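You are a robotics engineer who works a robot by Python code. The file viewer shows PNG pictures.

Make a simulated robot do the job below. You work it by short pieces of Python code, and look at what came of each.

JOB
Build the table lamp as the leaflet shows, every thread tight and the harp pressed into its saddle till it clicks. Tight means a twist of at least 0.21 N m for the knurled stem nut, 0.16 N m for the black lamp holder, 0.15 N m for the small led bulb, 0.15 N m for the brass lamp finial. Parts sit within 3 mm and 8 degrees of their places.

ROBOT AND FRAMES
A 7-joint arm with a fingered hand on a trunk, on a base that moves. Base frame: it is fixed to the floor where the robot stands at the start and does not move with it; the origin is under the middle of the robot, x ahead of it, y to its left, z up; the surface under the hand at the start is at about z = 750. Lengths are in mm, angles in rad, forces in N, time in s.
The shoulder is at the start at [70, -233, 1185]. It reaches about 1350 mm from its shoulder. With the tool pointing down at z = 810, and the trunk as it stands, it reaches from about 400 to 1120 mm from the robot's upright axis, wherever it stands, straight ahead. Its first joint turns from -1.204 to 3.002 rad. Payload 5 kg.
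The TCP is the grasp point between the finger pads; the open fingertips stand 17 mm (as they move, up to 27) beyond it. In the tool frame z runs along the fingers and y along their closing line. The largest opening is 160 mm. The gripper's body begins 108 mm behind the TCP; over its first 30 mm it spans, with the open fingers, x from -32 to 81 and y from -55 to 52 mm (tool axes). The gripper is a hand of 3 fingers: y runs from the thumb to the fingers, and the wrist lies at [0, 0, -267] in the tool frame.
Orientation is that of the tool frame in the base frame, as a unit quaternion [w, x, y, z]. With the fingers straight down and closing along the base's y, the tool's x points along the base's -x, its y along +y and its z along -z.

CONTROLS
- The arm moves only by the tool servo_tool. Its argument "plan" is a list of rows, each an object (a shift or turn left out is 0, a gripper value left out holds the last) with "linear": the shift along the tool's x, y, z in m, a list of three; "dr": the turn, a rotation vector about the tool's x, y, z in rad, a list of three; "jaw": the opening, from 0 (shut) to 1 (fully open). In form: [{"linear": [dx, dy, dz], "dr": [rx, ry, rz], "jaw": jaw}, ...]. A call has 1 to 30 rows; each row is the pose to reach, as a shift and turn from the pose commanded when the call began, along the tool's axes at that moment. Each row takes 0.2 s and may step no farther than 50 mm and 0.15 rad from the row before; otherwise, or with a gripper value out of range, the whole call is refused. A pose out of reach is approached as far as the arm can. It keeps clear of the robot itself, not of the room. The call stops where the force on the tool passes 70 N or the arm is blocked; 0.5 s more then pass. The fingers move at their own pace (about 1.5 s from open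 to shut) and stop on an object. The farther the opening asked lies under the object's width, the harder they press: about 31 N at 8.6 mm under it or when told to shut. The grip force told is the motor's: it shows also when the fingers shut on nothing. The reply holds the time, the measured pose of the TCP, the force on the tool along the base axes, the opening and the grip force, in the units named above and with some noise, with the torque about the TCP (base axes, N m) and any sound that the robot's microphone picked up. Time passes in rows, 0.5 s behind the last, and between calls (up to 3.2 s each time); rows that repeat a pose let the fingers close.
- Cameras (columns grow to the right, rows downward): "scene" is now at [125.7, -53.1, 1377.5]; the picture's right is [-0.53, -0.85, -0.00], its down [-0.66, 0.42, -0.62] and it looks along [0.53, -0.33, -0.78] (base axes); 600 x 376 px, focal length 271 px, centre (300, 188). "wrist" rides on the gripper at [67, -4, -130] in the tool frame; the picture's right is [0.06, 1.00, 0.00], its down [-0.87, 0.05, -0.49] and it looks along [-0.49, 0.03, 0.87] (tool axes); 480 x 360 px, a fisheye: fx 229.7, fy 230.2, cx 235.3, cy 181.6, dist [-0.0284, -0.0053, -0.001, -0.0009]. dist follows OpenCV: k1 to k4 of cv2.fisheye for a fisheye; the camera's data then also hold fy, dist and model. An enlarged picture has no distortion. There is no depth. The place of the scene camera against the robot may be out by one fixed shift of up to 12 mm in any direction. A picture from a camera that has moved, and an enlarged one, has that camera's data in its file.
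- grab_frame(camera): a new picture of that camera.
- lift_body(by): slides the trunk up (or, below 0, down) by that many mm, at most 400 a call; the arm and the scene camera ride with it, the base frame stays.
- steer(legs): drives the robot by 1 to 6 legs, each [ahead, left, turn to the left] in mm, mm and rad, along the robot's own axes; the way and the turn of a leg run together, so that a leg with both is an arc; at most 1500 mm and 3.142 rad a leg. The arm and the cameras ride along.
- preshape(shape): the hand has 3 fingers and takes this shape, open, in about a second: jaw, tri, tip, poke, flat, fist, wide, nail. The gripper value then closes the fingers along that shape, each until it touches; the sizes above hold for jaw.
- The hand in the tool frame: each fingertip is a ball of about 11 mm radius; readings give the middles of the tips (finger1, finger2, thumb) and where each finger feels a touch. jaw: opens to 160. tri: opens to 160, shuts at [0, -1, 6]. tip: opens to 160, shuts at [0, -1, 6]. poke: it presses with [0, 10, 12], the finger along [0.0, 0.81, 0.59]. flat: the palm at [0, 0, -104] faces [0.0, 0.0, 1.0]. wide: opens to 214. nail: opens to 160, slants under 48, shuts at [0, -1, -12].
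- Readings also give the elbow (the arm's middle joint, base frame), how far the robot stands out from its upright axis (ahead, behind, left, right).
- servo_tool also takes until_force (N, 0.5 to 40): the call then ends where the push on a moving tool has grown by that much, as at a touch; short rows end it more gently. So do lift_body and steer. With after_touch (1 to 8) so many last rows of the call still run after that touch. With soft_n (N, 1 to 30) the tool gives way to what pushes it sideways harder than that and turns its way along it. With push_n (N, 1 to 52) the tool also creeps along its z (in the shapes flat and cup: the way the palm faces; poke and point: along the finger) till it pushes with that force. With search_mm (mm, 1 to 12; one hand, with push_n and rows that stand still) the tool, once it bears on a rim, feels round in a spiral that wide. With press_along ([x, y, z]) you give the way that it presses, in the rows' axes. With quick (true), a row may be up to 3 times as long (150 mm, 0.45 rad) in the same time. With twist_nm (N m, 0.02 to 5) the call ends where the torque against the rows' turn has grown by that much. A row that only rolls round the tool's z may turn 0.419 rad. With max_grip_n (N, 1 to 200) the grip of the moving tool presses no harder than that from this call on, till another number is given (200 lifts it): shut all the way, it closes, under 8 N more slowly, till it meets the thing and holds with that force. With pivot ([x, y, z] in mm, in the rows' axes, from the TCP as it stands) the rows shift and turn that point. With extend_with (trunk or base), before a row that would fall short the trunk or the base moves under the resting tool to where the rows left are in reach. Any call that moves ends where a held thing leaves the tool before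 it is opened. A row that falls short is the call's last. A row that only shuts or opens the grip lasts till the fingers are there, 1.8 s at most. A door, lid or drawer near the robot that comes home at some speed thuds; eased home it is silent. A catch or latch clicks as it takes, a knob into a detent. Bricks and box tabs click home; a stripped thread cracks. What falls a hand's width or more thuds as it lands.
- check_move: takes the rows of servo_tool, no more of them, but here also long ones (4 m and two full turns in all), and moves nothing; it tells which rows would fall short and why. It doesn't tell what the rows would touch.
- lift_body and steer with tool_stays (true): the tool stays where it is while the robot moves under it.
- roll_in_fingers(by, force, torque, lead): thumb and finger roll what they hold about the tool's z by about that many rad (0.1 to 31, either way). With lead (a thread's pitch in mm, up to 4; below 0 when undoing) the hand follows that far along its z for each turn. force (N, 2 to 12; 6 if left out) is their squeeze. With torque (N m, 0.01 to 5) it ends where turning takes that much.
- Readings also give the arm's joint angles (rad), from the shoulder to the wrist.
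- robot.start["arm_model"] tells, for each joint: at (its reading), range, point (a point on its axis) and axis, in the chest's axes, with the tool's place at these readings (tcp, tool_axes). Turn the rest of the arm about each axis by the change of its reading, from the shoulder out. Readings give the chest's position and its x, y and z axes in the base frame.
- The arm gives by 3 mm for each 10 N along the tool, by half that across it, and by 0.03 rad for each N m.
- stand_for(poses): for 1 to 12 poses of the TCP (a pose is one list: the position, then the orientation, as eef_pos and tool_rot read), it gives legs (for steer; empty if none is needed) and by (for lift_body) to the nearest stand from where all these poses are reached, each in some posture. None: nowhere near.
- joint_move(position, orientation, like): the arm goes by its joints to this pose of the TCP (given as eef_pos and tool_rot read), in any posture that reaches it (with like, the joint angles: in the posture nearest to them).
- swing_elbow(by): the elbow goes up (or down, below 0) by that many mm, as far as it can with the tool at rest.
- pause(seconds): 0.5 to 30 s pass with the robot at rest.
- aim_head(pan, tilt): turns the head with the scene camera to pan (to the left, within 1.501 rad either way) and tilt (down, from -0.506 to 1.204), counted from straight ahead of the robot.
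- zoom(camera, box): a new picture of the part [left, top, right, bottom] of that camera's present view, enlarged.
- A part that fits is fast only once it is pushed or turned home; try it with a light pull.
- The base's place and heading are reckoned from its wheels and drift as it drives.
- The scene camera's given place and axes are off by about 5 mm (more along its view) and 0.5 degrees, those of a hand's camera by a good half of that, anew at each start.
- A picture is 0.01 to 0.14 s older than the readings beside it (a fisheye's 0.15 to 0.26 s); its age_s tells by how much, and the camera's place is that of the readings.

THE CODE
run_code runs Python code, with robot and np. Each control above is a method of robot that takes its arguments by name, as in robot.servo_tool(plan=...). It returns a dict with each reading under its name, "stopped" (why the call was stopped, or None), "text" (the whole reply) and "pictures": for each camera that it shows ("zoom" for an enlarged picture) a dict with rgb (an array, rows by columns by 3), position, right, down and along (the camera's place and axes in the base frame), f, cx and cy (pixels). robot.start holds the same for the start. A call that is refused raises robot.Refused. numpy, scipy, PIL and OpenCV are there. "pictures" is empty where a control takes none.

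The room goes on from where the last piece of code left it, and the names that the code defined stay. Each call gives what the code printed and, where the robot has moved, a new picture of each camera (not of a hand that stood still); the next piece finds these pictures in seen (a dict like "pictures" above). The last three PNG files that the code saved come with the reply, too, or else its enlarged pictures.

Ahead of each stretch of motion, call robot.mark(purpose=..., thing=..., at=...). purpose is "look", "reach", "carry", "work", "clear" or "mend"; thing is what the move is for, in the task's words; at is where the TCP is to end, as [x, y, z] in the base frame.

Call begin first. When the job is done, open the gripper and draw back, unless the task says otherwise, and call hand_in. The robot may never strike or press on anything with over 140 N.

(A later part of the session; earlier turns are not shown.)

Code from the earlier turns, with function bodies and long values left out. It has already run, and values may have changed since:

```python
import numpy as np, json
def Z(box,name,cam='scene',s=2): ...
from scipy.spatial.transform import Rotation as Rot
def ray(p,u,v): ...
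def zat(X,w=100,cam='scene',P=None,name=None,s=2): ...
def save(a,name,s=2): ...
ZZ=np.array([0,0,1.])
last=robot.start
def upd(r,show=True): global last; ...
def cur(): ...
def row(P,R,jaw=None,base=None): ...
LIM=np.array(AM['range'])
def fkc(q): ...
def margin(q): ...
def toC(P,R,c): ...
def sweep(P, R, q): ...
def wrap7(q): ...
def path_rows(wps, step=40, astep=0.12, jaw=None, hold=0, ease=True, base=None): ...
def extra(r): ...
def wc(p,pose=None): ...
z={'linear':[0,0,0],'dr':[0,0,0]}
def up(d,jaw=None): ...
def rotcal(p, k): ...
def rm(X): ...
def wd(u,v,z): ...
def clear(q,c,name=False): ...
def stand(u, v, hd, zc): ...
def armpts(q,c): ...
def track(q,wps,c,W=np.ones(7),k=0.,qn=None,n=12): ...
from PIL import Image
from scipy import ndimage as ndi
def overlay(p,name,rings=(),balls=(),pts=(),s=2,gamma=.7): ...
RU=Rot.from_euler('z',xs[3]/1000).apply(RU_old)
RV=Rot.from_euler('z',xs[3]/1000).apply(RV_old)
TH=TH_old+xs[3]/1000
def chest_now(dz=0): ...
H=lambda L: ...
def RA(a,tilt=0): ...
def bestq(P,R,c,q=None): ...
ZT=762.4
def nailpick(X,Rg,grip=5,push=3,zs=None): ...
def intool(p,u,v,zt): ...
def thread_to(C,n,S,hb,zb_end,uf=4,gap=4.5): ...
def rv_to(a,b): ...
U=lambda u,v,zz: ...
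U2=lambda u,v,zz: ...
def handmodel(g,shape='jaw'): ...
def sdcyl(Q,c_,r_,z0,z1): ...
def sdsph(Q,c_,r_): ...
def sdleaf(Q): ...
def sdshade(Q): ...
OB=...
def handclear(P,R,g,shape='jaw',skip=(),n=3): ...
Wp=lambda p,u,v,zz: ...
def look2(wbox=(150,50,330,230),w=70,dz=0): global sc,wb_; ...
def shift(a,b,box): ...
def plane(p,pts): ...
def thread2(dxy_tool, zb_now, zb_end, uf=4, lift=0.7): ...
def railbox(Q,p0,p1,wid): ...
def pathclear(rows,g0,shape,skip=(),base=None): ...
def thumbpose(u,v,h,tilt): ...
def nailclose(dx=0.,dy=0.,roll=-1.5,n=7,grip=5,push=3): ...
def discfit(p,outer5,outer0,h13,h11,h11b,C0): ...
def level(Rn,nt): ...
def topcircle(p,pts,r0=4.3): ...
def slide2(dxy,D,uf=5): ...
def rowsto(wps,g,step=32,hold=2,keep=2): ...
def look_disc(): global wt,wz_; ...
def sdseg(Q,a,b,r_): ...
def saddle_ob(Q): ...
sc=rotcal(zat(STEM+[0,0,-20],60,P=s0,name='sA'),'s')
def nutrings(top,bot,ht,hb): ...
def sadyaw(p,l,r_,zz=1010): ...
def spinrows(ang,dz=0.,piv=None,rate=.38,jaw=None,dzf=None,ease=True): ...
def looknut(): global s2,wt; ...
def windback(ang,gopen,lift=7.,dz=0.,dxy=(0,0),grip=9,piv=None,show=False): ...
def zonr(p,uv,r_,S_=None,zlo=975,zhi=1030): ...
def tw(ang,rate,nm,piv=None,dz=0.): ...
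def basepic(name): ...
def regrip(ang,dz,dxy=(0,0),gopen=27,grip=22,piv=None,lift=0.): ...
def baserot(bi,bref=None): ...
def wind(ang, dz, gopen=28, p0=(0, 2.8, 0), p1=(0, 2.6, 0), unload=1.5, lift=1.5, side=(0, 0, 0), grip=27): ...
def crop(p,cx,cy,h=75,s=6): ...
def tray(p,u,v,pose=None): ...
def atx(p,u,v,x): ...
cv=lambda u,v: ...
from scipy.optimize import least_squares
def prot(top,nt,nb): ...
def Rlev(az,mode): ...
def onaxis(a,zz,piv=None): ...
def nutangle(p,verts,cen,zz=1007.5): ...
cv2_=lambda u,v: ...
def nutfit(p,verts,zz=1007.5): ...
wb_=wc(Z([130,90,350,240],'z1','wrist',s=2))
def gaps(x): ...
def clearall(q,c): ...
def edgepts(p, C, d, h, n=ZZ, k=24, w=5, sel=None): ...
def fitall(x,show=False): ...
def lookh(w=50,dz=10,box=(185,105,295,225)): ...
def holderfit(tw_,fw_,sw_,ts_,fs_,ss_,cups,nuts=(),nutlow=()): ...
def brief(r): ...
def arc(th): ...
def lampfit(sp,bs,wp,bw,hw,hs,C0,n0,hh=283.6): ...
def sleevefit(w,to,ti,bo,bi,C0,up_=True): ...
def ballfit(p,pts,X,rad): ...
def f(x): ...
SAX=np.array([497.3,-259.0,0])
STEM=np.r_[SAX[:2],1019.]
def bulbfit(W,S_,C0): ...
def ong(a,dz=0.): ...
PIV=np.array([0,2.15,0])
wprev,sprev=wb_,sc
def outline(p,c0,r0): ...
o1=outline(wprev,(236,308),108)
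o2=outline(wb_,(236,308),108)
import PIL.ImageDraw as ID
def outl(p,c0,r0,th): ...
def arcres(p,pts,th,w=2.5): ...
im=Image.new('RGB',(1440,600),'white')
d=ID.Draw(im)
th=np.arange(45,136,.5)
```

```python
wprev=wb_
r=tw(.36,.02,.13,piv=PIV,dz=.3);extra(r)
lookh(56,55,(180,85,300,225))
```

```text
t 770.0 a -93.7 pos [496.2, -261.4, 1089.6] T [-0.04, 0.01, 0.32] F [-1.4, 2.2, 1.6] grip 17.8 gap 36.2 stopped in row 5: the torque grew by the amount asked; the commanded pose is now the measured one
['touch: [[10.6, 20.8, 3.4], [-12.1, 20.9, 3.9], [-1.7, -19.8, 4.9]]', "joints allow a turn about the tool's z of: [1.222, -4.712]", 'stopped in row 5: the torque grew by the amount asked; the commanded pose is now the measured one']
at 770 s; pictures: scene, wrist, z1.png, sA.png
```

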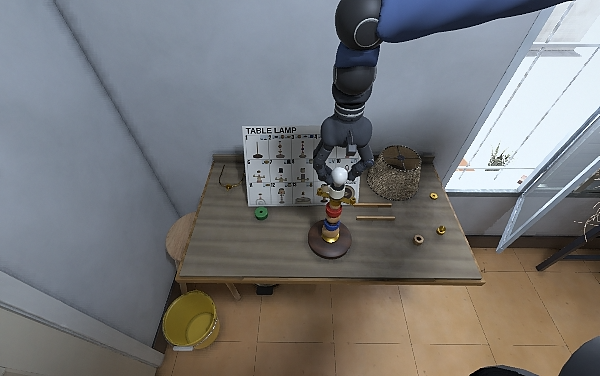

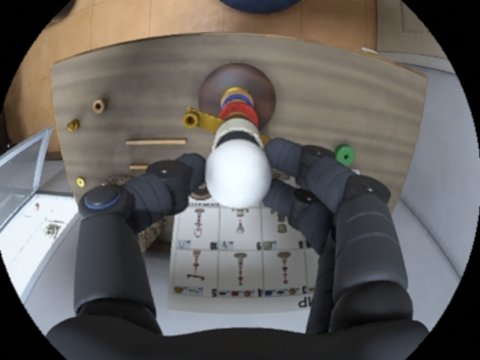

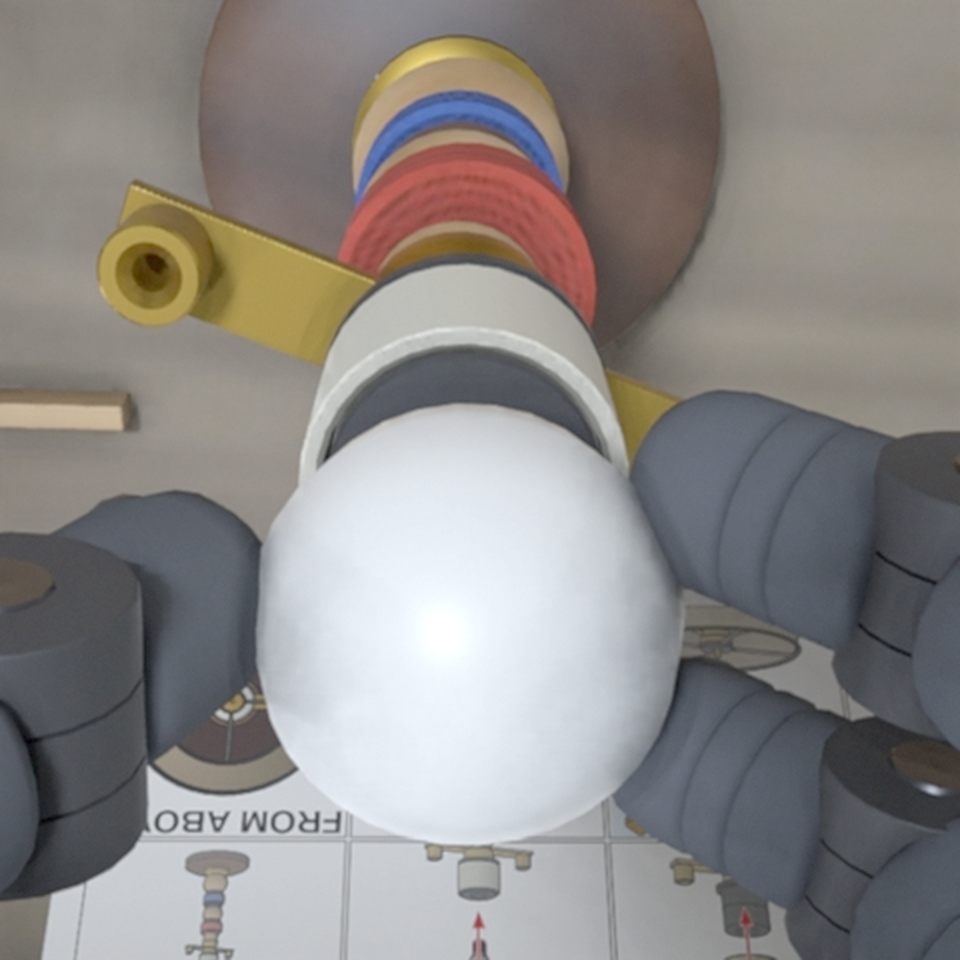

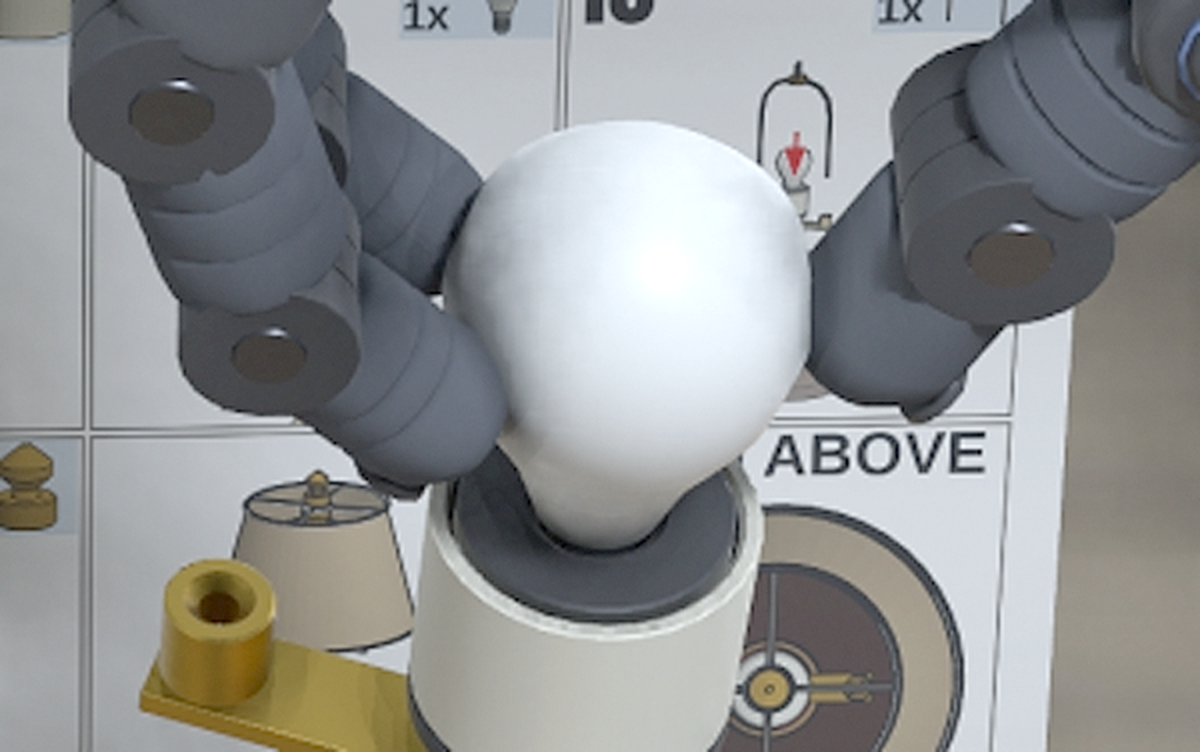

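```python
print(LIM)
SU=rm(SAX)[:2];PSI=-22.6;LTOP=1109
Ppick=wd(90,422,782);Rpick=RA(0)
Ppl=lambda az:(wd(SU[0],SU[1],1140)-Rlev(az,'thumbdown')@[0,0,6],Rlev(az,'thumbdown'))
c=chest_now();q0=np.array(last['joint angles'])
print('pick',bestq(Ppick,Rpick,c,q0))
seeds=[np.array(s) for s in ([0.9,0.5,-1.55,2.08,1.0,-0.83,.4],[1.9,.7,-2,2.2,0,-1.2,0],[.5,.3,-1,2.2,1,-.8,0],[1.5,1,-2,2.3,2,1,1],[0,1,-1,2,0,1,2])]
def anyq(P,R,c):
    b=(-9,None)
    for s in seeds:
        Pc,Rc=toC(P,R,c)
        for q in sweep(Pc,Rc,s):
            q=wrap7(q);m=margin(q)
            if m>b[0]:b=(m,q)
    return b
for dz in (-250,-100,0,140):
    m,q=anyq(*Ppl(90+PSI),chest_now(dz));print(dz,round(m,2),None if q is None else q.round(2))
```

```text
[[-1.15  2.97]
 [-0.4   2.57]
 [-2.57  2.57]
 [ 0.03  2.51]
 [-1.47  1.47]
 [-2.01  2.01]
 [-3.    3.  ]]
pick (np.float64(0.3014206336095592), array([ 1.44, -0.1 , -2.07,  0.79, -1.12,  0.23, -0.41]))
-250 -0.15 [ 0.37 -0.53 -0.6   2.66  1.42 -0.25 -1.71]
-100 -0.06 [-0.1  -0.39 -0.56  2.57  1.05 -0.24 -1.14]
0 0.06 [-0.06  0.01 -0.74  2.45  1.37 -0.16 -0.82]
140 0.28 [-0.26  0.03 -0.61  2.23  1.17 -0.06 -0.44]
at 770 s; pictures: none, as the robot has not moved
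```

```python
x_,y_,h_=last['robot x, y, heading'];B=rm(np.array([x_,y_,0]));print(B,np.degrees(h_-TH)%360, rm(np.array(last['chest position'])))
Pp,Rp=Ppl(90+PSI)
for (u,v,hd) in ((B[0],B[1],100),(B[0],B[1],75),(B[0],B[1],55),(B[0],B[1],35),(B[0],B[1]-150,100),(B[0]-30,B[1]-200,90),(250,-560,70)):
    for zc in (1404,1540):
        cc=stand(u,v,hd,zc);Pc,Rc=toC(Pp,Rp,cc);sol=[]
        for s in seeds:
            sol+=[wrap7(q) for q in sweep(Pc,Rc,s)]
        if not sol:print(u,v,hd,zc,'none');continue
        q=max(sol,key=margin);pts=fkc(q)[2]@cc[1].T+cc[0]
        mp,qp=bestq(Ppick,Rpick,cc,q0)
        print(round(u),round(v),hd,zc,'m %.2f'%margin(q),q.round(2),'elbow',rm(pts[3]).round(),clear(q,cc,True),'| pick %.2f'%mp,None if qp is None else qp.round(2))
```

```text
[ 376.25 -458.29    0.  ] 100.61220205698643 [ 377.39 -451.81 1403.8 ]
376 -458 100 1404 m 0.07 [-0.05  0.01 -0.74  2.44  1.37 -0.18 -0.81] elbow [ 571. -356.  843.] (-19, 'self') | pick 0.29 [ 1.4  -0.12 -1.99  0.72 -1.17  0.18 -0.48]
376 -458 100 1540 m 0.29 [-0.25  0.02 -0.61  2.23  1.16 -0.07 -0.45] elbow [ 602. -458.  989.] (-54, 'self') | pick 0.09 [ 1.23 -0.31 -2.46  0.35 -0.9   0.55 -0.39]
376 -458 75 1404 m 0.26 [-0.   -0.11 -0.99  2.26  1.21 -0.27 -0.74] elbow [ 529. -407.  851.] (-71, 'self') | pick -0.71 [ 1.21 -0.78 -3.27  0.16 -0.29  1.13  0.26]
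376 -458 75 1540 m 0.38 [-0.13 -0.03 -0.92  2.07  1.05 -0.13 -0.44] elbow [ 560. -487.  983.] (-84, 'self') | pick -9.00 None
376 -458 55 1404 m 0.24 [ 0.11 -0.15 -1.28  2.12  1.22 -0.37 -0.64] elbow [ 548. -405.  861.] (-58, 'self') | pick -9.00 None
376 -458 55 1540 m 0.36 [ 0.02 -0.04 -1.25  1.95  1.07 -0.22 -0.36] elbow [ 571. -480.  982.] (-77, 'self') | pick -9.00 None
376 -458 35 1404 m 0.18 [ 0.22 -0.22 -1.57  2.01  1.21 -0.49 -0.5 ] elbow [ 569. -408.  879.] (-46, 'self') | pick -9.00 None
376 -458 35 1540 m 0.30 [ 0.17 -0.1  -1.58  1.84  1.09 -0.33 -0.24] elbow [ 585. -476.  995.] (-68, 'self') | pick -9.00 None
376 -608 100 1404 m 0.31 [ 0.09 -0.09 -0.44  2.2   1.13 -0.34 -0.68] elbow [ 508. -427.  854.] (2, 'self') | pick -9.00 None
376 -608 100 1540 m 0.38 [-0.01  0.01 -0.47  2.01  1.09 -0.22 -0.37] elbow [ 573. -477.  980.] (15, 'self') | pick -9.00 None
346 -658 90 1404 m 0.35 [ 0.23 -0.05 -0.57  2.04  1.12 -0.43 -0.56] elbow [ 527. -432.  868.] (64, 'ours') | pick -9.00 None
346 -658 90 1540 m 0.41 [ 0.13  0.03 -0.6   1.87  1.05 -0.29 -0.28] elbow [ 569. -485.  989.] (60, 'self') | pick -9.00 None
250 -560 70 1404 m 0.38 [ 0.19 -0.   -0.82  2.13  1.04 -0.52 -0.49] elbow [ 507. -441.  860.] (61, 'self') | pick -9.00 None
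250 -560 70 1540 m 0.49 [ 0.11  0.1  -0.86  1.96  0.97 -0.35 -0.22] elbow [ 547. -501.  987.] (62, 'self') | pick -9.00 None
at 770 s; pictures: none, as the robot has not moved
```

```python
def allq(P,R,cc):
    Pc,Rc=toC(P,R,cc);sol=[]
    for s in seeds[:3]:
        s_=[wrap7(q) for q in sweep(Pc,Rc,s)]
        sol+=s_
        if len([q for q in s_ if margin(q)>.15])>3:break
    return sol
for (u,v,hd) in ((376,-458,60),(376,-458,30),(376,-658,100),(376,-700,100),(300,-600,70),(250,-600,100),(150,-500,100),(100,-460,100),(200,-500,60)):
    for zc in (1100,1250,1404,1540):
        cc=stand(u,v,hd,zc);sol=[q for q in allq(Pp,Rp,cc) if margin(q)>.15 and clear(q,cc)>25]
        if not sol:print(u,v,hd,zc,'-');continue
        ez=[rm(fkc(q)[2][3]@cc[1].T+cc[0]) for q in sol];i=int(np.argmax([e[2] for e in ez]));j=int(np.argmax([margin(q) for q in sol]))
        mp,qp=bestq(Ppick,Rpick,cc,q0)
        print(u,v,hd,zc,'best m %.2f'%margin(sol[j]),sol[j].round(1),ez[j].round(),'| high elbow',sol[i].round(1),ez[i].round(),'| pick %.2f'%mp)
```

```text
376 -458 60 1100 -
376 -458 60 1250 -
376 -458 60 1404 -
376 -458 60 1540 -
376 -458 30 1100 -
376 -458 30 1250 -
376 -458 30 1404 -
376 -458 30 1540 -
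376 -658 100 1100 -
376 -658 100 1250 best m 0.20 [ 0.4 -0.2 -0.4  2.2  1.3 -0.5 -1. ] [ 431. -331.  759.] | high elbow [ 0.4 -0.2 -0.4  2.2  1.3 -0.5 -1. ] [ 431. -331.  759.] | pick -9.00
376 -658 100 1404 best m 0.32 [ 0.2 -0.1 -0.4  2.1  1.1 -0.4 -0.6] [ 507. -437.  861.] | high elbow [ 0.2  0.1 -0.5  2.1  1.3 -0.4 -0.6] [ 576. -386.  868.] | pick -9.00
376 -658 100 1540 best m 0.39 [ 0.1  0.  -0.5  1.9  1.1 -0.3 -0.3] [ 571. -481.  984.] | high elbow [ 0.1  0.1 -0.6  1.9  1.3 -0.3 -0.3] [ 632. -430.  994.] | pick -9.00
376 -700 100 1100 -
376 -700 100 1250 best m 0.23 [ 0.4 -0.2 -0.4  2.1  1.2 -0.5 -0.9] [ 446. -344.  768.] | high elbow [ 0.4 -0.2 -0.3  2.1  1.1 -0.5 -0.9] [ 408. -367.  770.] | pick -9.00
376 -700 100 1404 best m 0.33 [ 0.2 -0.1 -0.4  2.   1.1 -0.4 -0.6] [ 509. -444.  869.] | high elbow [ 0.3  0.1 -0.5  2.   1.3 -0.5 -0.5] [ 578. -398.  879.] | pick -9.00
376 -700 100 1540 best m 0.42 [ 0.1  0.  -0.4  1.8  1.  -0.3 -0.3] [ 567. -487.  990.] | high elbow [ 0.2  0.2 -0.7  1.8  1.3 -0.4 -0.2] [ 654. -415. 1013.] | pick -9.00
300 -600 70 1100 best m 0.15 [ 1.5  0.4 -1.5  2.2  0.  -1.9  1.5] [ 881. -169. 1094.] | high elbow [ 1.6  0.4 -1.5  2.2  0.1 -1.9  1.4] [ 882. -170. 1121.] | pick -9.00
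300 -600 70 1250 best m 0.18 [ 0.4 -0.2 -0.8  2.1  1.3 -0.6 -0.8] [ 481. -328.  770.] | high elbow [ 0.4 -0.2 -0.8  2.1  1.3 -0.7 -0.8] [ 484. -326.  771.] | pick -9.00
300 -600 70 1404 best m 0.33 [ 0.3 -0.1 -0.9  2.   1.1 -0.5 -0.5] [ 533. -434.  873.] | high elbow [ 0.4  0.  -1.   2.   1.3 -0.6 -0.4] [ 603. -390.  894.] | pick -9.00
300 -600 70 1540 best m 0.43 [ 0.2  0.  -0.9  1.8  1.  -0.3 -0.2] [ 570. -488.  994.] | high elbow [ 0.4  0.1 -1.2  1.8  1.3 -0.5 -0.1] [ 657. -420. 1028.] | pick -9.00
250 -600 100 1100 -
250 -600 100 1250 -
250 -600 100 1404 best m 0.22 [ 0.1  0.2 -0.4  2.3  1.2 -0.5 -0.5] [ 553. -402.  858.] | high elbow [ 0.1  0.3 -0.5  2.3  1.3 -0.6 -0.5] [ 588. -379.  870.] | pick -0.10
250 -600 100 1540 best m 0.41 [-0.1  0.2 -0.4  2.1  1.  -0.3 -0.2] [ 562. -491.  988.] | high elbow [ 0.   0.4 -0.6  2.1  1.3 -0.4 -0.2] [ 656. -417. 1020.] | pick -9.00
150 -500 100 1100 -
150 -500 100 1250 -
150 -500 100 1404 -
150 -500 100 1540 best m 0.24 [-0.3  0.5 -0.4  2.3  1.1 -0.4 -0.1] [ 620. -467. 1047.] | high elbow [-0.3  0.5 -0.5  2.3  1.2 -0.4 -0.1] [ 649. -440. 1060.] | pick 0.46
100 -460 100 1100 -
100 -460 100 1250 -
100 -460 100 1404 -
100 -460 100 1540 best m 0.19 [-0.4  0.6 -0.4  2.3  1.2 -0.4  0. ] [ 649. -449. 1102.] | high elbow [-0.4  0.7 -0.5  2.3  1.3 -0.4  0. ] [ 674. -420. 1116.] | pick 0.49
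200 -500 60 1100 best m 0.17 [ 0.9  0.  -0.6  2.3 -1.2 -1.8  1.6] [ 643. -157.  767.] | high elbow [ 2.2  0.2 -2.3  2.3  1.3 -1.8  1.2] [ 717. -194. 1424.] | pick -0.39
200 -500 60 1250 best m 0.20 [ 0.4 -0.2 -0.9  2.3  1.2 -0.8 -0.9] [ 437. -312.  744.] | high elbow [ 2.1  0.2 -2.4  2.3  0.6 -1.8  1.9] [ 733. -145. 1490.] | pick -0.44
200 -500 60 1404 best m 0.32 [ 0.3  0.1 -1.   2.2  1.1 -0.6 -0.4] [ 544. -428.  870.] | high elbow [ 0.4  0.2 -1.2  2.2  1.3 -0.7 -0.4] [ 614. -388.  901.] | pick -9.00
200 -500 60 1540 best m 0.50 [ 0.1  0.2 -1.   2.   0.9 -0.4 -0.2] [ 539. -509.  992.] | high elbow [ 0.4  0.3 -1.3  2.   1.3 -0.5 -0. ] [ 660. -425. 1045.] | pick -9.00
at 770 s; pictures: none, as the robot has not moved
```

```python
def pose7(P,R):
    q=Rot.from_matrix(R).as_quat();return [float(v) for v in P]+[float(q[3]),float(q[0]),float(q[1]),float(q[2])]
place=[pose7(Pp,Rp),pose7(Pp+[0,0,20]-Rp[:,2]*70,Rp)]
later=[pose7(wd(904,364,765),RA(0)),pose7(wd(761,449,890),RA(0)),pose7(wd(870,202,780),RA(0)),pose7(wd(SU[0],SU[1],1320),RA(0))]
for nm,ps in (('place',place),('pick+place',place+[pose7(Ppick,Rpick)]),('place+later',place+later)):
    r=robot.stand_for(poses=ps);print(nm,r['text'])
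print(robot.check_move(plan=[row(Pp+[0,0,0],Rp)])['text'])
```

```text
place legs: [[-75.0, 0.0, 0.0]]
by: 0.0
pick+place legs: [[75.0, 375.0, 0.0]]
by: 100.0
place+later legs: [[-75.0, 0.0, 0.0]]
by: 0.0
would fall short: row 1 (row 1: joint 4 at its end (1 is at the shoulder); short by 36.0 mm and 1.641 rad; another posture of the arm reaches the last pose; with extend_with the robot looks for a place from which the rows are in reach)
fingertips at the last pose, as now bent (base frame): [[511.0, -253.0, 1169.0], [483.0, -264.0, 1169.0], [497.0, -257.0, 1112.0]]
at 770 s; pictures: scene, wrist
```

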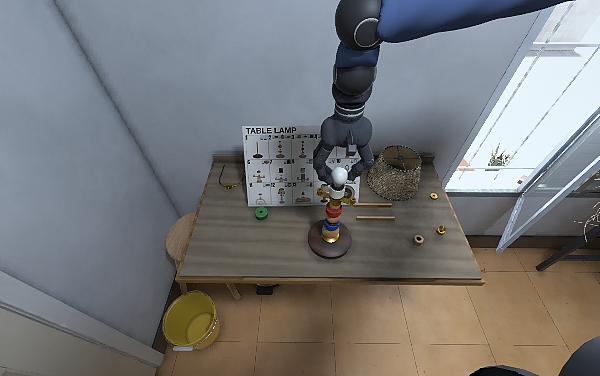

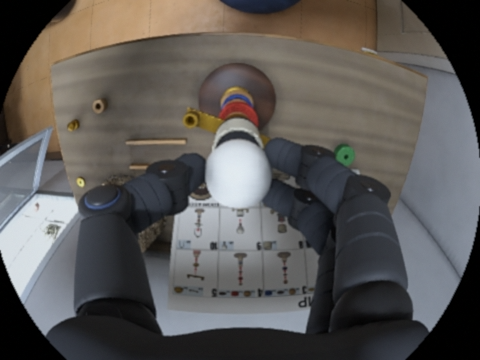

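```python
PHI=np.radians(10)
def Rharp(a):return RA(a)@Rot.from_euler('x',-5,degrees=True).as_matrix()@Rot.from_euler('y',PHI).as_matrix()
Rk=Rharp(-2.8);BOSS=wd(90,422,775);Pk=BOSS+[0,0,2.8]-Rk@[0,0,6]
P,R=cur()
Pa=Pk-Rk[:,2]*75
wps=[(P+[0,0,52],R),(wd(400,195,1150),RA(-75)),(wd(190,260,1110),RA(-35)),(wd(75,365,1010),Rharp(-8)),(Pk-Rk[:,2]*140,Rk),(Pa,Rk)]
rows=path_rows(wps,42,.13,jaw=45/160,hold=2);print(len(rows),pathclear(rows,45,'jaw',('harp',)))
c=chest_now();qs=track(np.array(last['joint angles']),wps+[(Pk,Rk)],c)
def armleaf(q,c):
    S=armpts(q,c);return round((sdleaf(rm(S[:,:3]))-S[:,3]).min()),round((OB['lamp'](rm(S[:,:3]))-S[:,3]).min())
for q in qs[::12]:print(q.round(2),round(margin(q),2),armleaf(q,c),clearall(q,c)['wall'])
print(handclear(Pk,Rk,30,'jaw',('harp',)))
print(robot.check_move(plan=rows+[row(Pk,Rk)])['text'])
scf=rotcal(robot.grab_frame(camera='scene')['pictures']['scene'],'s')
sh_=rotcal(zat(wd(95,470,770),60,P=scf,name='sH'),'s');save(np.clip((sh_['rgb']/255.)**.7*280,0,255),'sH',2)
```

```text
22 [(0.7, 'lamp'), (20.5, 'lamp'), (22.9, 'lamp'), (27.9, 'lamp'), (52.9, 'lamp'), (89.3, 'lamp'), (129.2, 'lamp'), (164.6, 'leaflet'), (145.0, 'leaflet'), (120.9, 'leaflet'), (90.4, 'leaflet'), (64.9, 'leaflet'), (58.3, 'leaflet'), (73.5, 'leaflet'), (94.3, 'leaflet'), (84.5, 'leaflet'), (71.6, 'leaflet'), (60.4, 'leaflet'), (50.2, 'leaflet'), (44.8, 'leaflet'), (44.8, 'leaflet'), (44.8, 'leaflet')]
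[ 2.02  0.76 -2.04  2.22 -1.28  0.18  1.65] 0.19 (309, 154) 382
[ 2.09  0.78 -2.01  2.22 -1.31  0.26  1.63] 0.15 (346, 202) 380
[ 2.07  0.64 -1.98  2.13 -1.27  0.28  1.38] 0.19 (345, 217) 365
[ 1.98  0.24 -2.    1.75 -1.18  0.33  0.71] 0.29 (279, 306) 300
[ 1.83 -0.21 -2.3   1.01 -1.2   0.7  -0.07] 0.19 (190, 338) 166
[ 1.62 -0.38 -2.63  0.57 -1.13  0.93 -0.3 ] -0.06 (144, 271) 99
[ 1.54 -0.37 -2.63  0.55 -1.09  0.86 -0.28] -0.06 (108, 239) 105
[ 1.44 -0.37 -2.68  0.48 -1.03  0.84 -0.26] -0.11 (88, 197) 112
[(25.2, 'leaflet'), (73.5, 'back'), (95.5, 'wall')]
would fall short: row 23 (row 23: joint 2, 3 at its end (1 is at the shoulder); short by 28.0 mm and 0.017 rad; another posture of the arm reaches the last pose; with extend_with the robot looks for a place from which the rows are in reach)
fingertips at the last pose, as now bent (base frame): [[914.0, -143.0, 784.0], [935.0, -123.0, 779.0], [963.0, -174.0, 778.0]]
at 770 s; pictures: scene, wrist, sH.png
```

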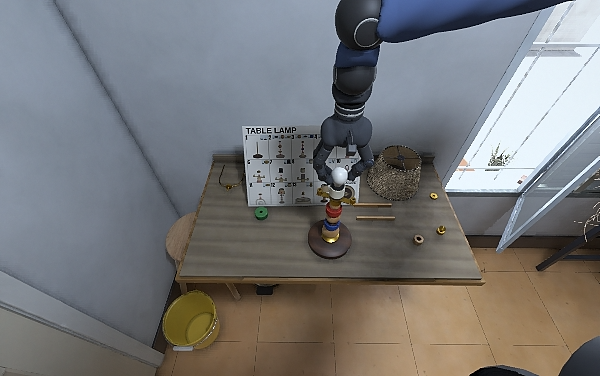

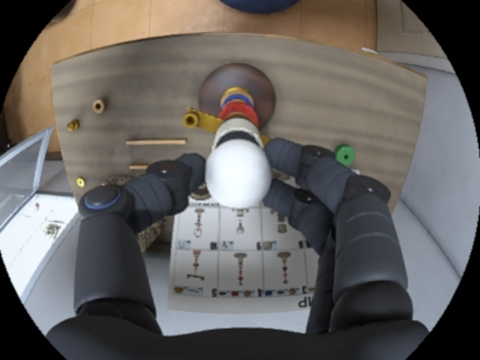

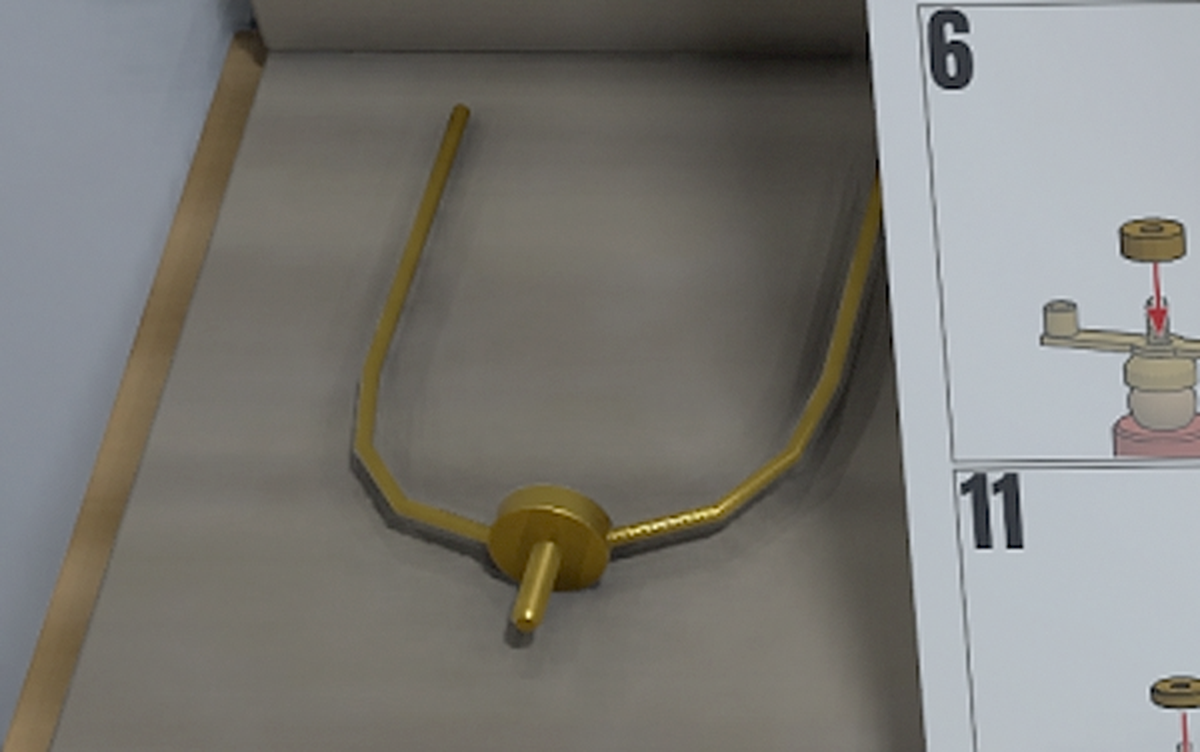

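```python
for phi,tx in ((10,5),(6,4),(3,4),(0,4),(0,0)):
    Rk_=RA(-2.8)@Rot.from_euler('x',-tx,degrees=True).as_matrix()@Rot.from_euler('y',phi,degrees=True).as_matrix();Pk_=BOSS+[0,0,2.5]-Rk_@[0,0,6]
    out=[]
    for dz in (0,-100,-200):
        m,q=bestq(Pk_,Rk_,chest_now(dz),q0);out.append((dz,round(m,2),None if q is None else (q.round(1).tolist(),armleaf(q,chest_now(dz)))))
    print(phi,tx,handclear(Pk_,Rk_,30,'jaw',('harp',))[0],out)
# camera box size from an earlier view
pc_=rotcal(zat(cur()[0]+cur()[1]@[60,0,-130],60,P=scf,name='sC'),'s');P,R=cur()
overlay(pc_,'sC',pts=[P+R@np.array(v) for v in ([67,-4,-130],[81,0,-138],[100,0,-138],[67,16,-130],[67,-24,-130])])
```

```text
10 5 (25.2, 'leaflet') [(0, np.float64(-0.08), ([1.4, -0.4, -2.6, 0.3, -1.2, 0.8, -0.4], (88, 188))), (-100, np.float64(0.1), ([1.6, -0.3, -2.3, 0.6, -1.3, 0.6, -0.4], (88, 148))), (-200, np.float64(0.14), ([1.7, -0.3, -2.3, 0.7, -1.3, 0.7, -0.4], (88, 120)))]
6 4 (15.0, 'leaflet') [(0, np.float64(0.13), ([1.5, -0.3, -2.4, 0.6, -1.1, 0.6, -0.3], (73, 177))), (-100, np.float64(0.21), ([1.6, -0.2, -2.2, 0.7, -1.2, 0.5, -0.4], (73, 134))), (-200, np.float64(0.23), ([1.7, -0.2, -2.3, 0.9, -1.2, 0.6, -0.3], (73, 108)))]
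3 4 (7.6, 'leaflet') [(0, np.float64(0.2), ([1.4, -0.2, -2.1, 0.6, -1.2, 0.3, -0.5], (61, 140))), (-100, np.float64(0.26), ([1.6, -0.1, -2.2, 0.8, -1.2, 0.5, -0.3], (61, 126))), (-200, np.float64(0.27), ([1.7, -0.1, -2.2, 0.9, -1.2, 0.6, -0.3], (61, 102)))]
0 4 (0.4, 'leaflet') [(0, np.float64(0.26), ([1.4, -0.1, -2.0, 0.6, -1.2, 0.3, -0.5], (50, 129))), (-100, np.float64(0.31), ([1.6, -0.1, -2.1, 0.9, -1.2, 0.4, -0.3], (50, 121))), (-200, np.float64(0.32), ([1.7, -0.1, -2.2, 1.0, -1.2, 0.5, -0.2], (50, 97)))]
0 0 (0.9, 'leaflet') [(0, np.float64(0.3), ([1.4, -0.1, -2.1, 0.8, -1.1, 0.2, -0.4], (47, 140))), (-100, np.float64(0.33), ([1.6, -0.1, -2.1, 1.0, -1.1, 0.3, -0.3], (47, 123))), (-200, np.float64(0.34), ([1.8, -0.1, -2.2, 1.1, -1.1, 0.5, -0.1], (47, 116)))]
at 770 s; pictures: sC.png
```

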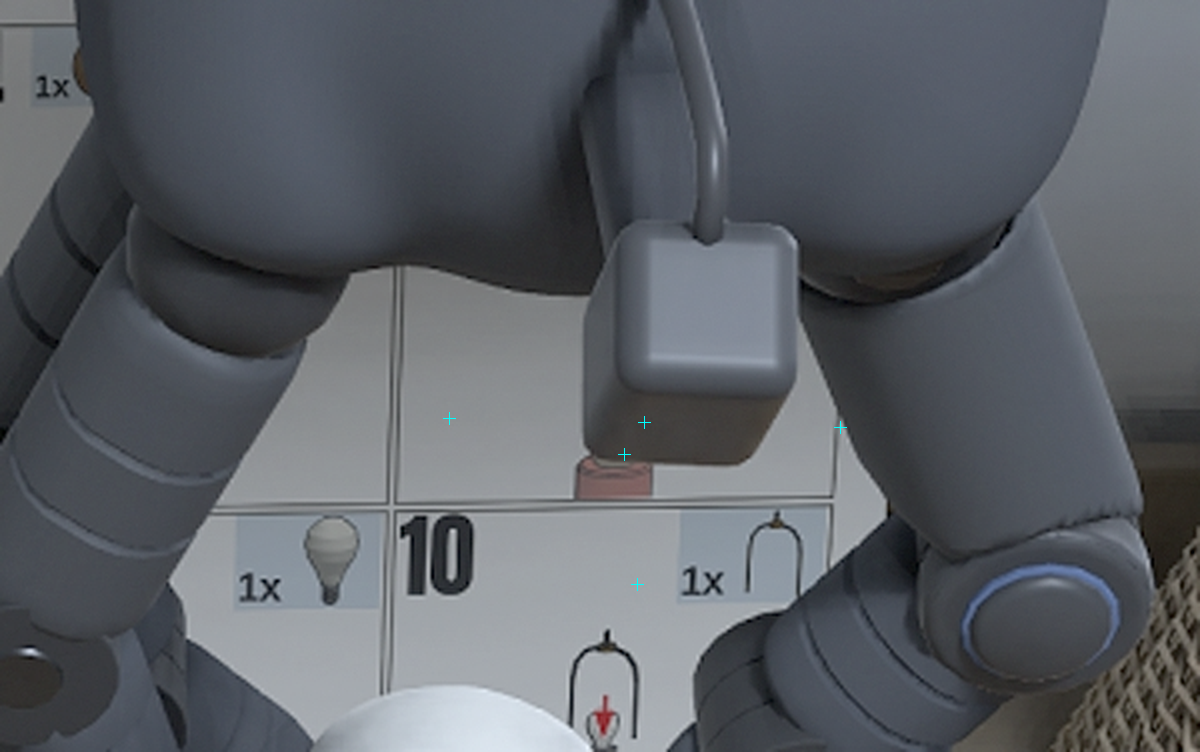

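```python
def Rharp(a):return RA(a)@Rot.from_euler('x',-4,degrees=True).as_matrix()@Rot.from_euler('y',3,degrees=True).as_matrix()
Rk=Rharp(-2.8);Pk=BOSS+[0,0,2.]-Rk@[0,0,6]
P,R=cur()
robot.mark(purpose='clear',thing='small led bulb',at=[float(v) for v in P+[0,0,50]])
r=upd(robot.servo_tool(plan=[dict(z,jaw=48/160),dict(up(14),jaw=52/160),dict(up(48),jaw=52/160)]));extra(r)
P,R=cur();assert P[2]>1130
robot.mark(purpose='reach',thing='harp',at=[float(v) for v in Pk])
Pa=Pk-Rk[:,2]*62
wps=[(wd(400,195,1146),RA(-75)),(wd(190,260,1110),RA(-35)),(wd(70,365,1010),Rharp(-8)),(Pk-Rk[:,2]*135-RU*8,Rk),(Pa,Rk)]
rows=path_rows(wps,42,.13,jaw=52/160,hold=2);pc=pathclear(rows,52,'jaw',('harp',));print(len(rows),pc)
t=robot.check_move(plan=rows+[row(Pk,Rk)])['text'];print(t);assert 'every row is in reach' in t
r=upd(robot.servo_tool(plan=rows));extra(r)
whA=wc(Z([110,60,310,230],'z1','wrist',s=2));POSE_HA=cur()
whB=wc(Z([205,110,275,190],'z2','wrist',s=2))
scf=rotcal(robot.grab_frame(camera='scene')['pictures']['scene'],'s')
sLamp=rotcal(zat(STEM+[0,0,40],70,P=scf,name='sA'),'s')
```

```text
t 771.7 stop None pos [497.5, -261.4, 1137.2] az 132.1 tilt -0.6 roll -0.5 F [0.9, 0.2, 0.1] T [0.01, 0.0, -0.01] gap 52.2 grip 0.0
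     {'fingertips': [[15.3, 36.2, 6.9], [-15.7, 37.4, 5.6], [-0.4, -37.0, 5.1]], 'joint angles': [2.131, 0.75, -2.073, 2.217, -1.262, 0.267, 1.66], 'elbow': [156.6, -486.2, 1619.1], "joints allow a turn about the tool's z of": [1.222, -4.712]}
["joints allow a turn about the tool's z of: [1.222, -4.712]"]
21 [(15.6, 'lamp'), (19.4, 'lamp'), (27.7, 'lamp'), (56.1, 'lamp'), (94.9, 'lamp'), (136.1, 'lamp'), (156.8, 'leaflet'), (136.3, 'leaflet'), (110.9, 'leaflet'), (81.1, 'leaflet'), (60.7, 'leaflet'), (62.3, 'leaflet'), (81.0, 'leaflet'), (85.9, 'leaflet'), (60.2, 'leaflet'), (42.2, 'leaflet'), (32.6, 'leaflet'), (21.2, 'leaflet'), (16.0, 'leaflet'), (16.0, 'leaflet'), (16.0, 'leaflet')]
every row is in reach
fingertips at the last pose, as now bent (base frame): [[905.0, -134.0, 780.0], [926.0, -113.0, 779.0], [967.0, -177.0, 776.0]]
t 776.2 stop None pos [945.6, -149.7, 845.8] az 223.5 tilt -3.0 roll 3.8 F [-0.3, 0.3, 0.5] T [-0.03, 0.0, 0.01] gap 52.2 grip 0.1
     {'mean force': [0.05, 0.11, -0.36], 'fingertips': [[15.3, 36.2, 6.9], [-15.7, 37.4, 5.6], [-0.4, -37.0, 5.1]], 'joint angles': [1.543, -0.168, -2.21, 0.759, -1.157, 0.466, -0.328], 'elbow': [562.7, -178.0, 1367.5], "joints allow a turn about the tool's z of": [3.665, -2.967]}
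['mean force: [0.05, 0.11, -0.36]', "joints allow a turn about the tool's z of: [3.665, -2.967]"]
at 776 s; pictures: scene, wrist, z1.png, z2.png, sA.png
```

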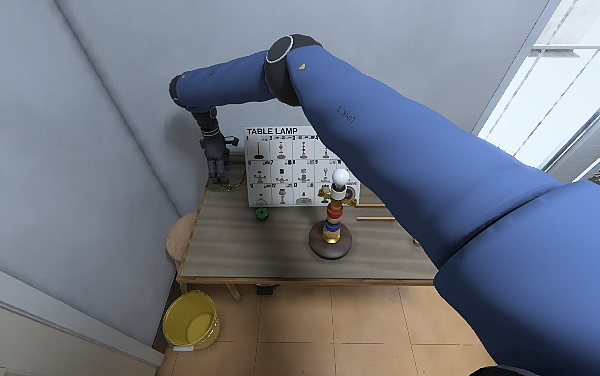

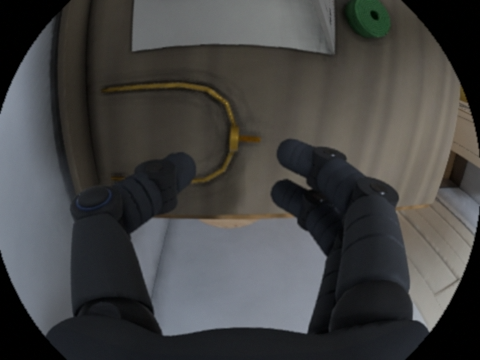

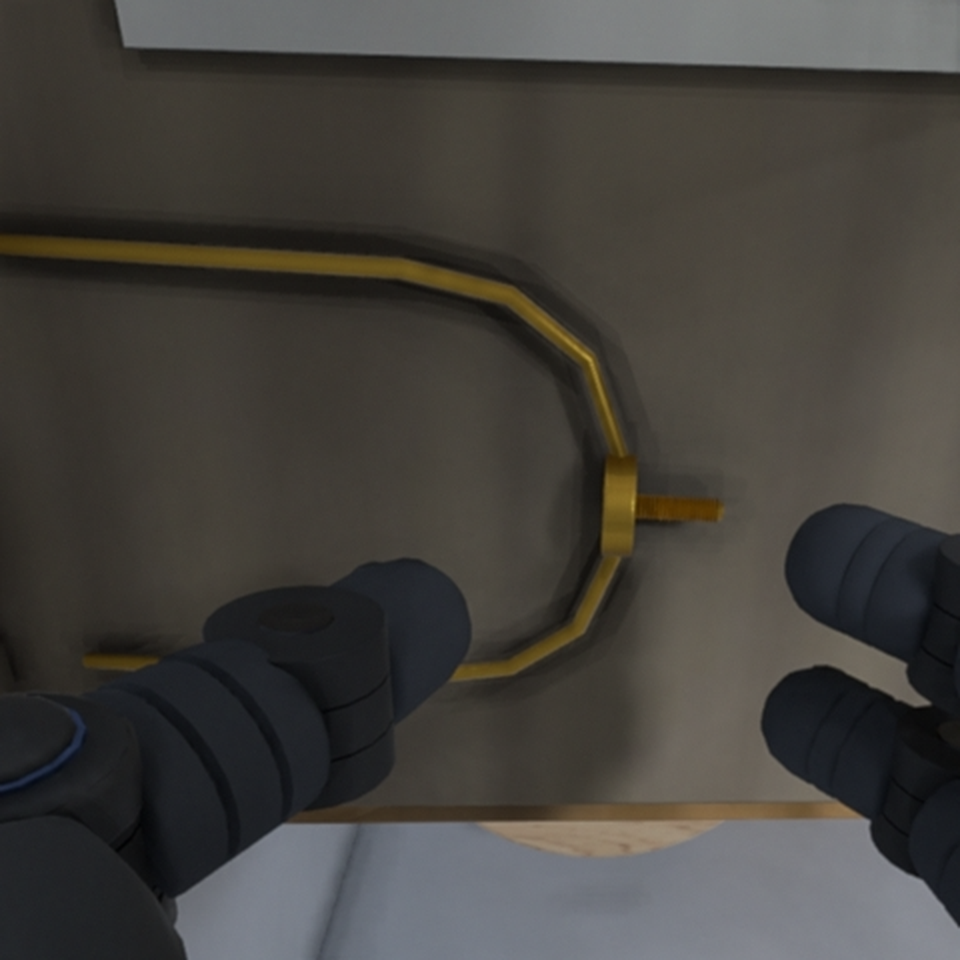

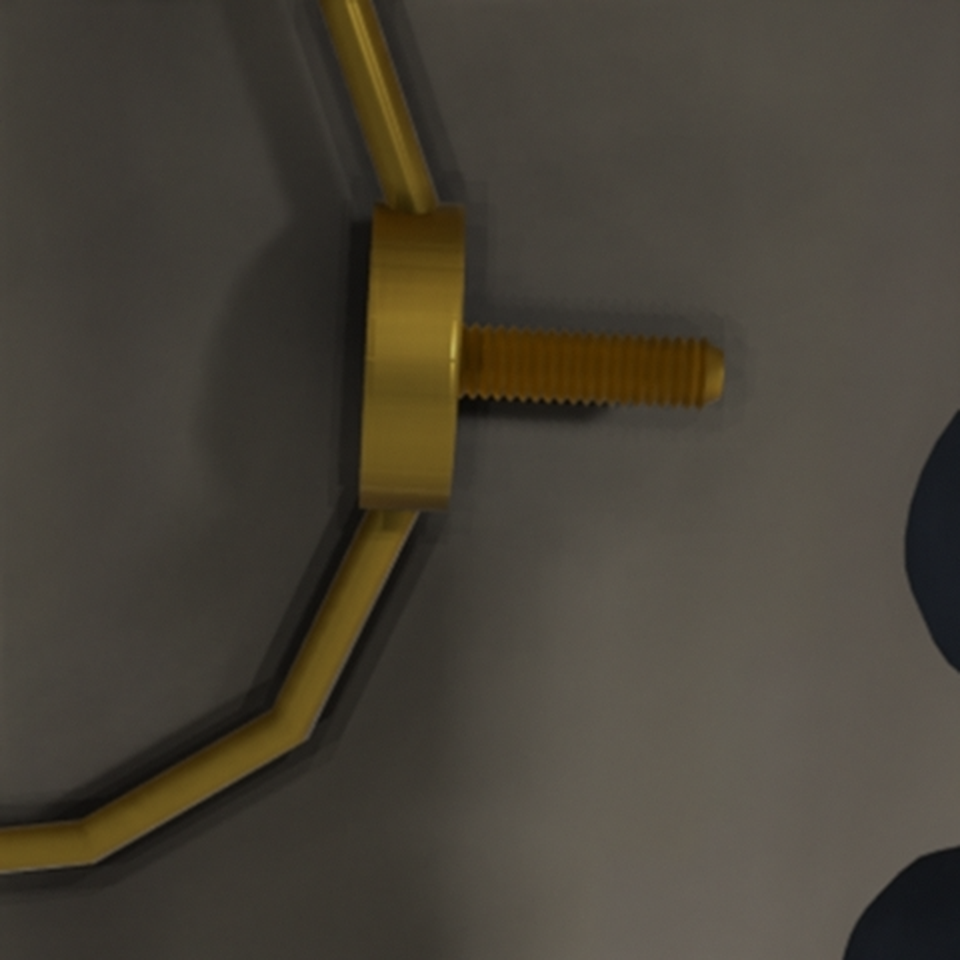

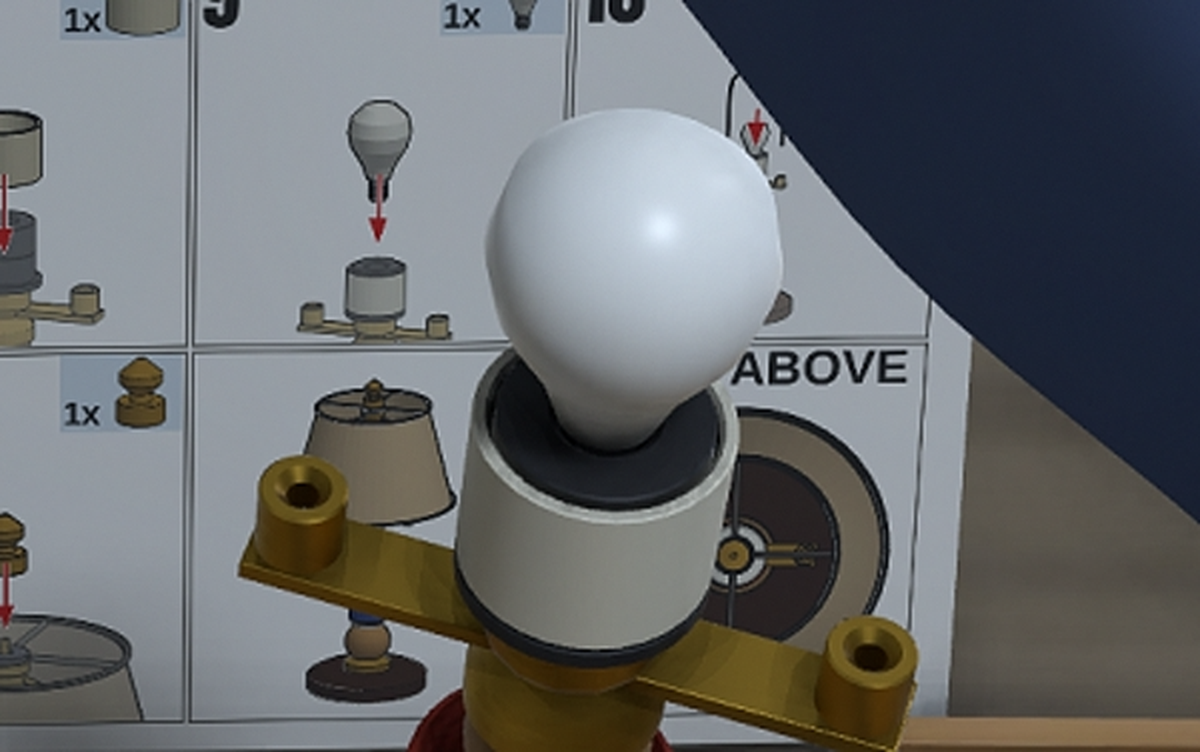

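```python
whF=wc(Z([85,70,145,200],'z3','wrist',s=2))
P,R=cur()
for uv in ((125,48),(540,60),(958,72)):print('leaf',rm(Wp(whA,*uv,ZT)).round(1))
def onplane(p,uv,P0,n):
    o,d=ray(p,uv[0]/2-.25,uv[1]/2-.25);return o+d*((P0-o)@n)/(d@n)
b0_=Wp(whB,412,356,ZT+12.3);nrm=ZZ+RV*(10.3/135);nrm/=np.linalg.norm(nrm)
for k,p,uv in (('boss',whB,(412,356)),('bossTopface',whB,(461,360)),('bossUnder',whB,(366,357)),('bossR',whB,(420,206)),('bossL',whB,(404,508)),('stud',whB,(724,375)),('studedge1',whB,(600,334)),('studedge2',whB,(600,403)),('R3',whA,(591,359)),('R2',whA,(510,291)),('R1',whA,(405,268)),('L3',whA,(581,629)),('L2',whA,(511,669)),('Lfoot',whA,(84,662))):
    X=onplane(p,uv,b0_,nrm);print(k,rm(X).round(1),(R.T@(X-P)).round(1))
wf=wc(robot.grab_frame(camera='wrist')['pictures']['wrist']);save(np.clip((wf['rgb']/255.)**.6*280,0,255),'z2',2)
```

```text
leaf [181.4 518.5 762.4]
leaf [181.3 437.6 762.4]
leaf [181.2 350.5 762.4]
boss [ 92.9 421.4 774.7] [ 1.3 -1.  71.4]
bossTopface [ 92.6 417.5 775. ] [ 1.2  2.9 71.3]
bossUnder [ 92.7 425.  774.4] [ 1.  -4.6 71.4]
bossR [104.7 420.9 774.7] [13.1 -1.1 71.9]
bossL [ 80.3 421.9 774.7] [-11.3  -0.9  70.7]
stud [ 91.7 396.7 776.6] [ 1.3 23.8 71.1]
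studedge1 [ 94.8 406.7 775.8] [ 4.  13.7 71.4]
studedge2 [ 89.3 406.4 775.8] [-1.6 14.2 71.1]
R3 [125.4 427.9 774.2] [33.4 -9.2 73. ]
R2 [138.9 445.1 772.9] [ 46.  -27.   73.8]
R1 [143.1 466.9 771.2] [ 49.1 -49.1  74.2]
L3 [ 60.8 430.7 774. ] [-31.2  -8.7  69.8]
L2 [ 49.3 448.8 772.6] [-43.6 -26.3  69.4]
Lfoot [ 49.7 558.4 764.3] [ -48.7 -136.    70.2]
at 776 s; pictures: z3.png, z2.png
```

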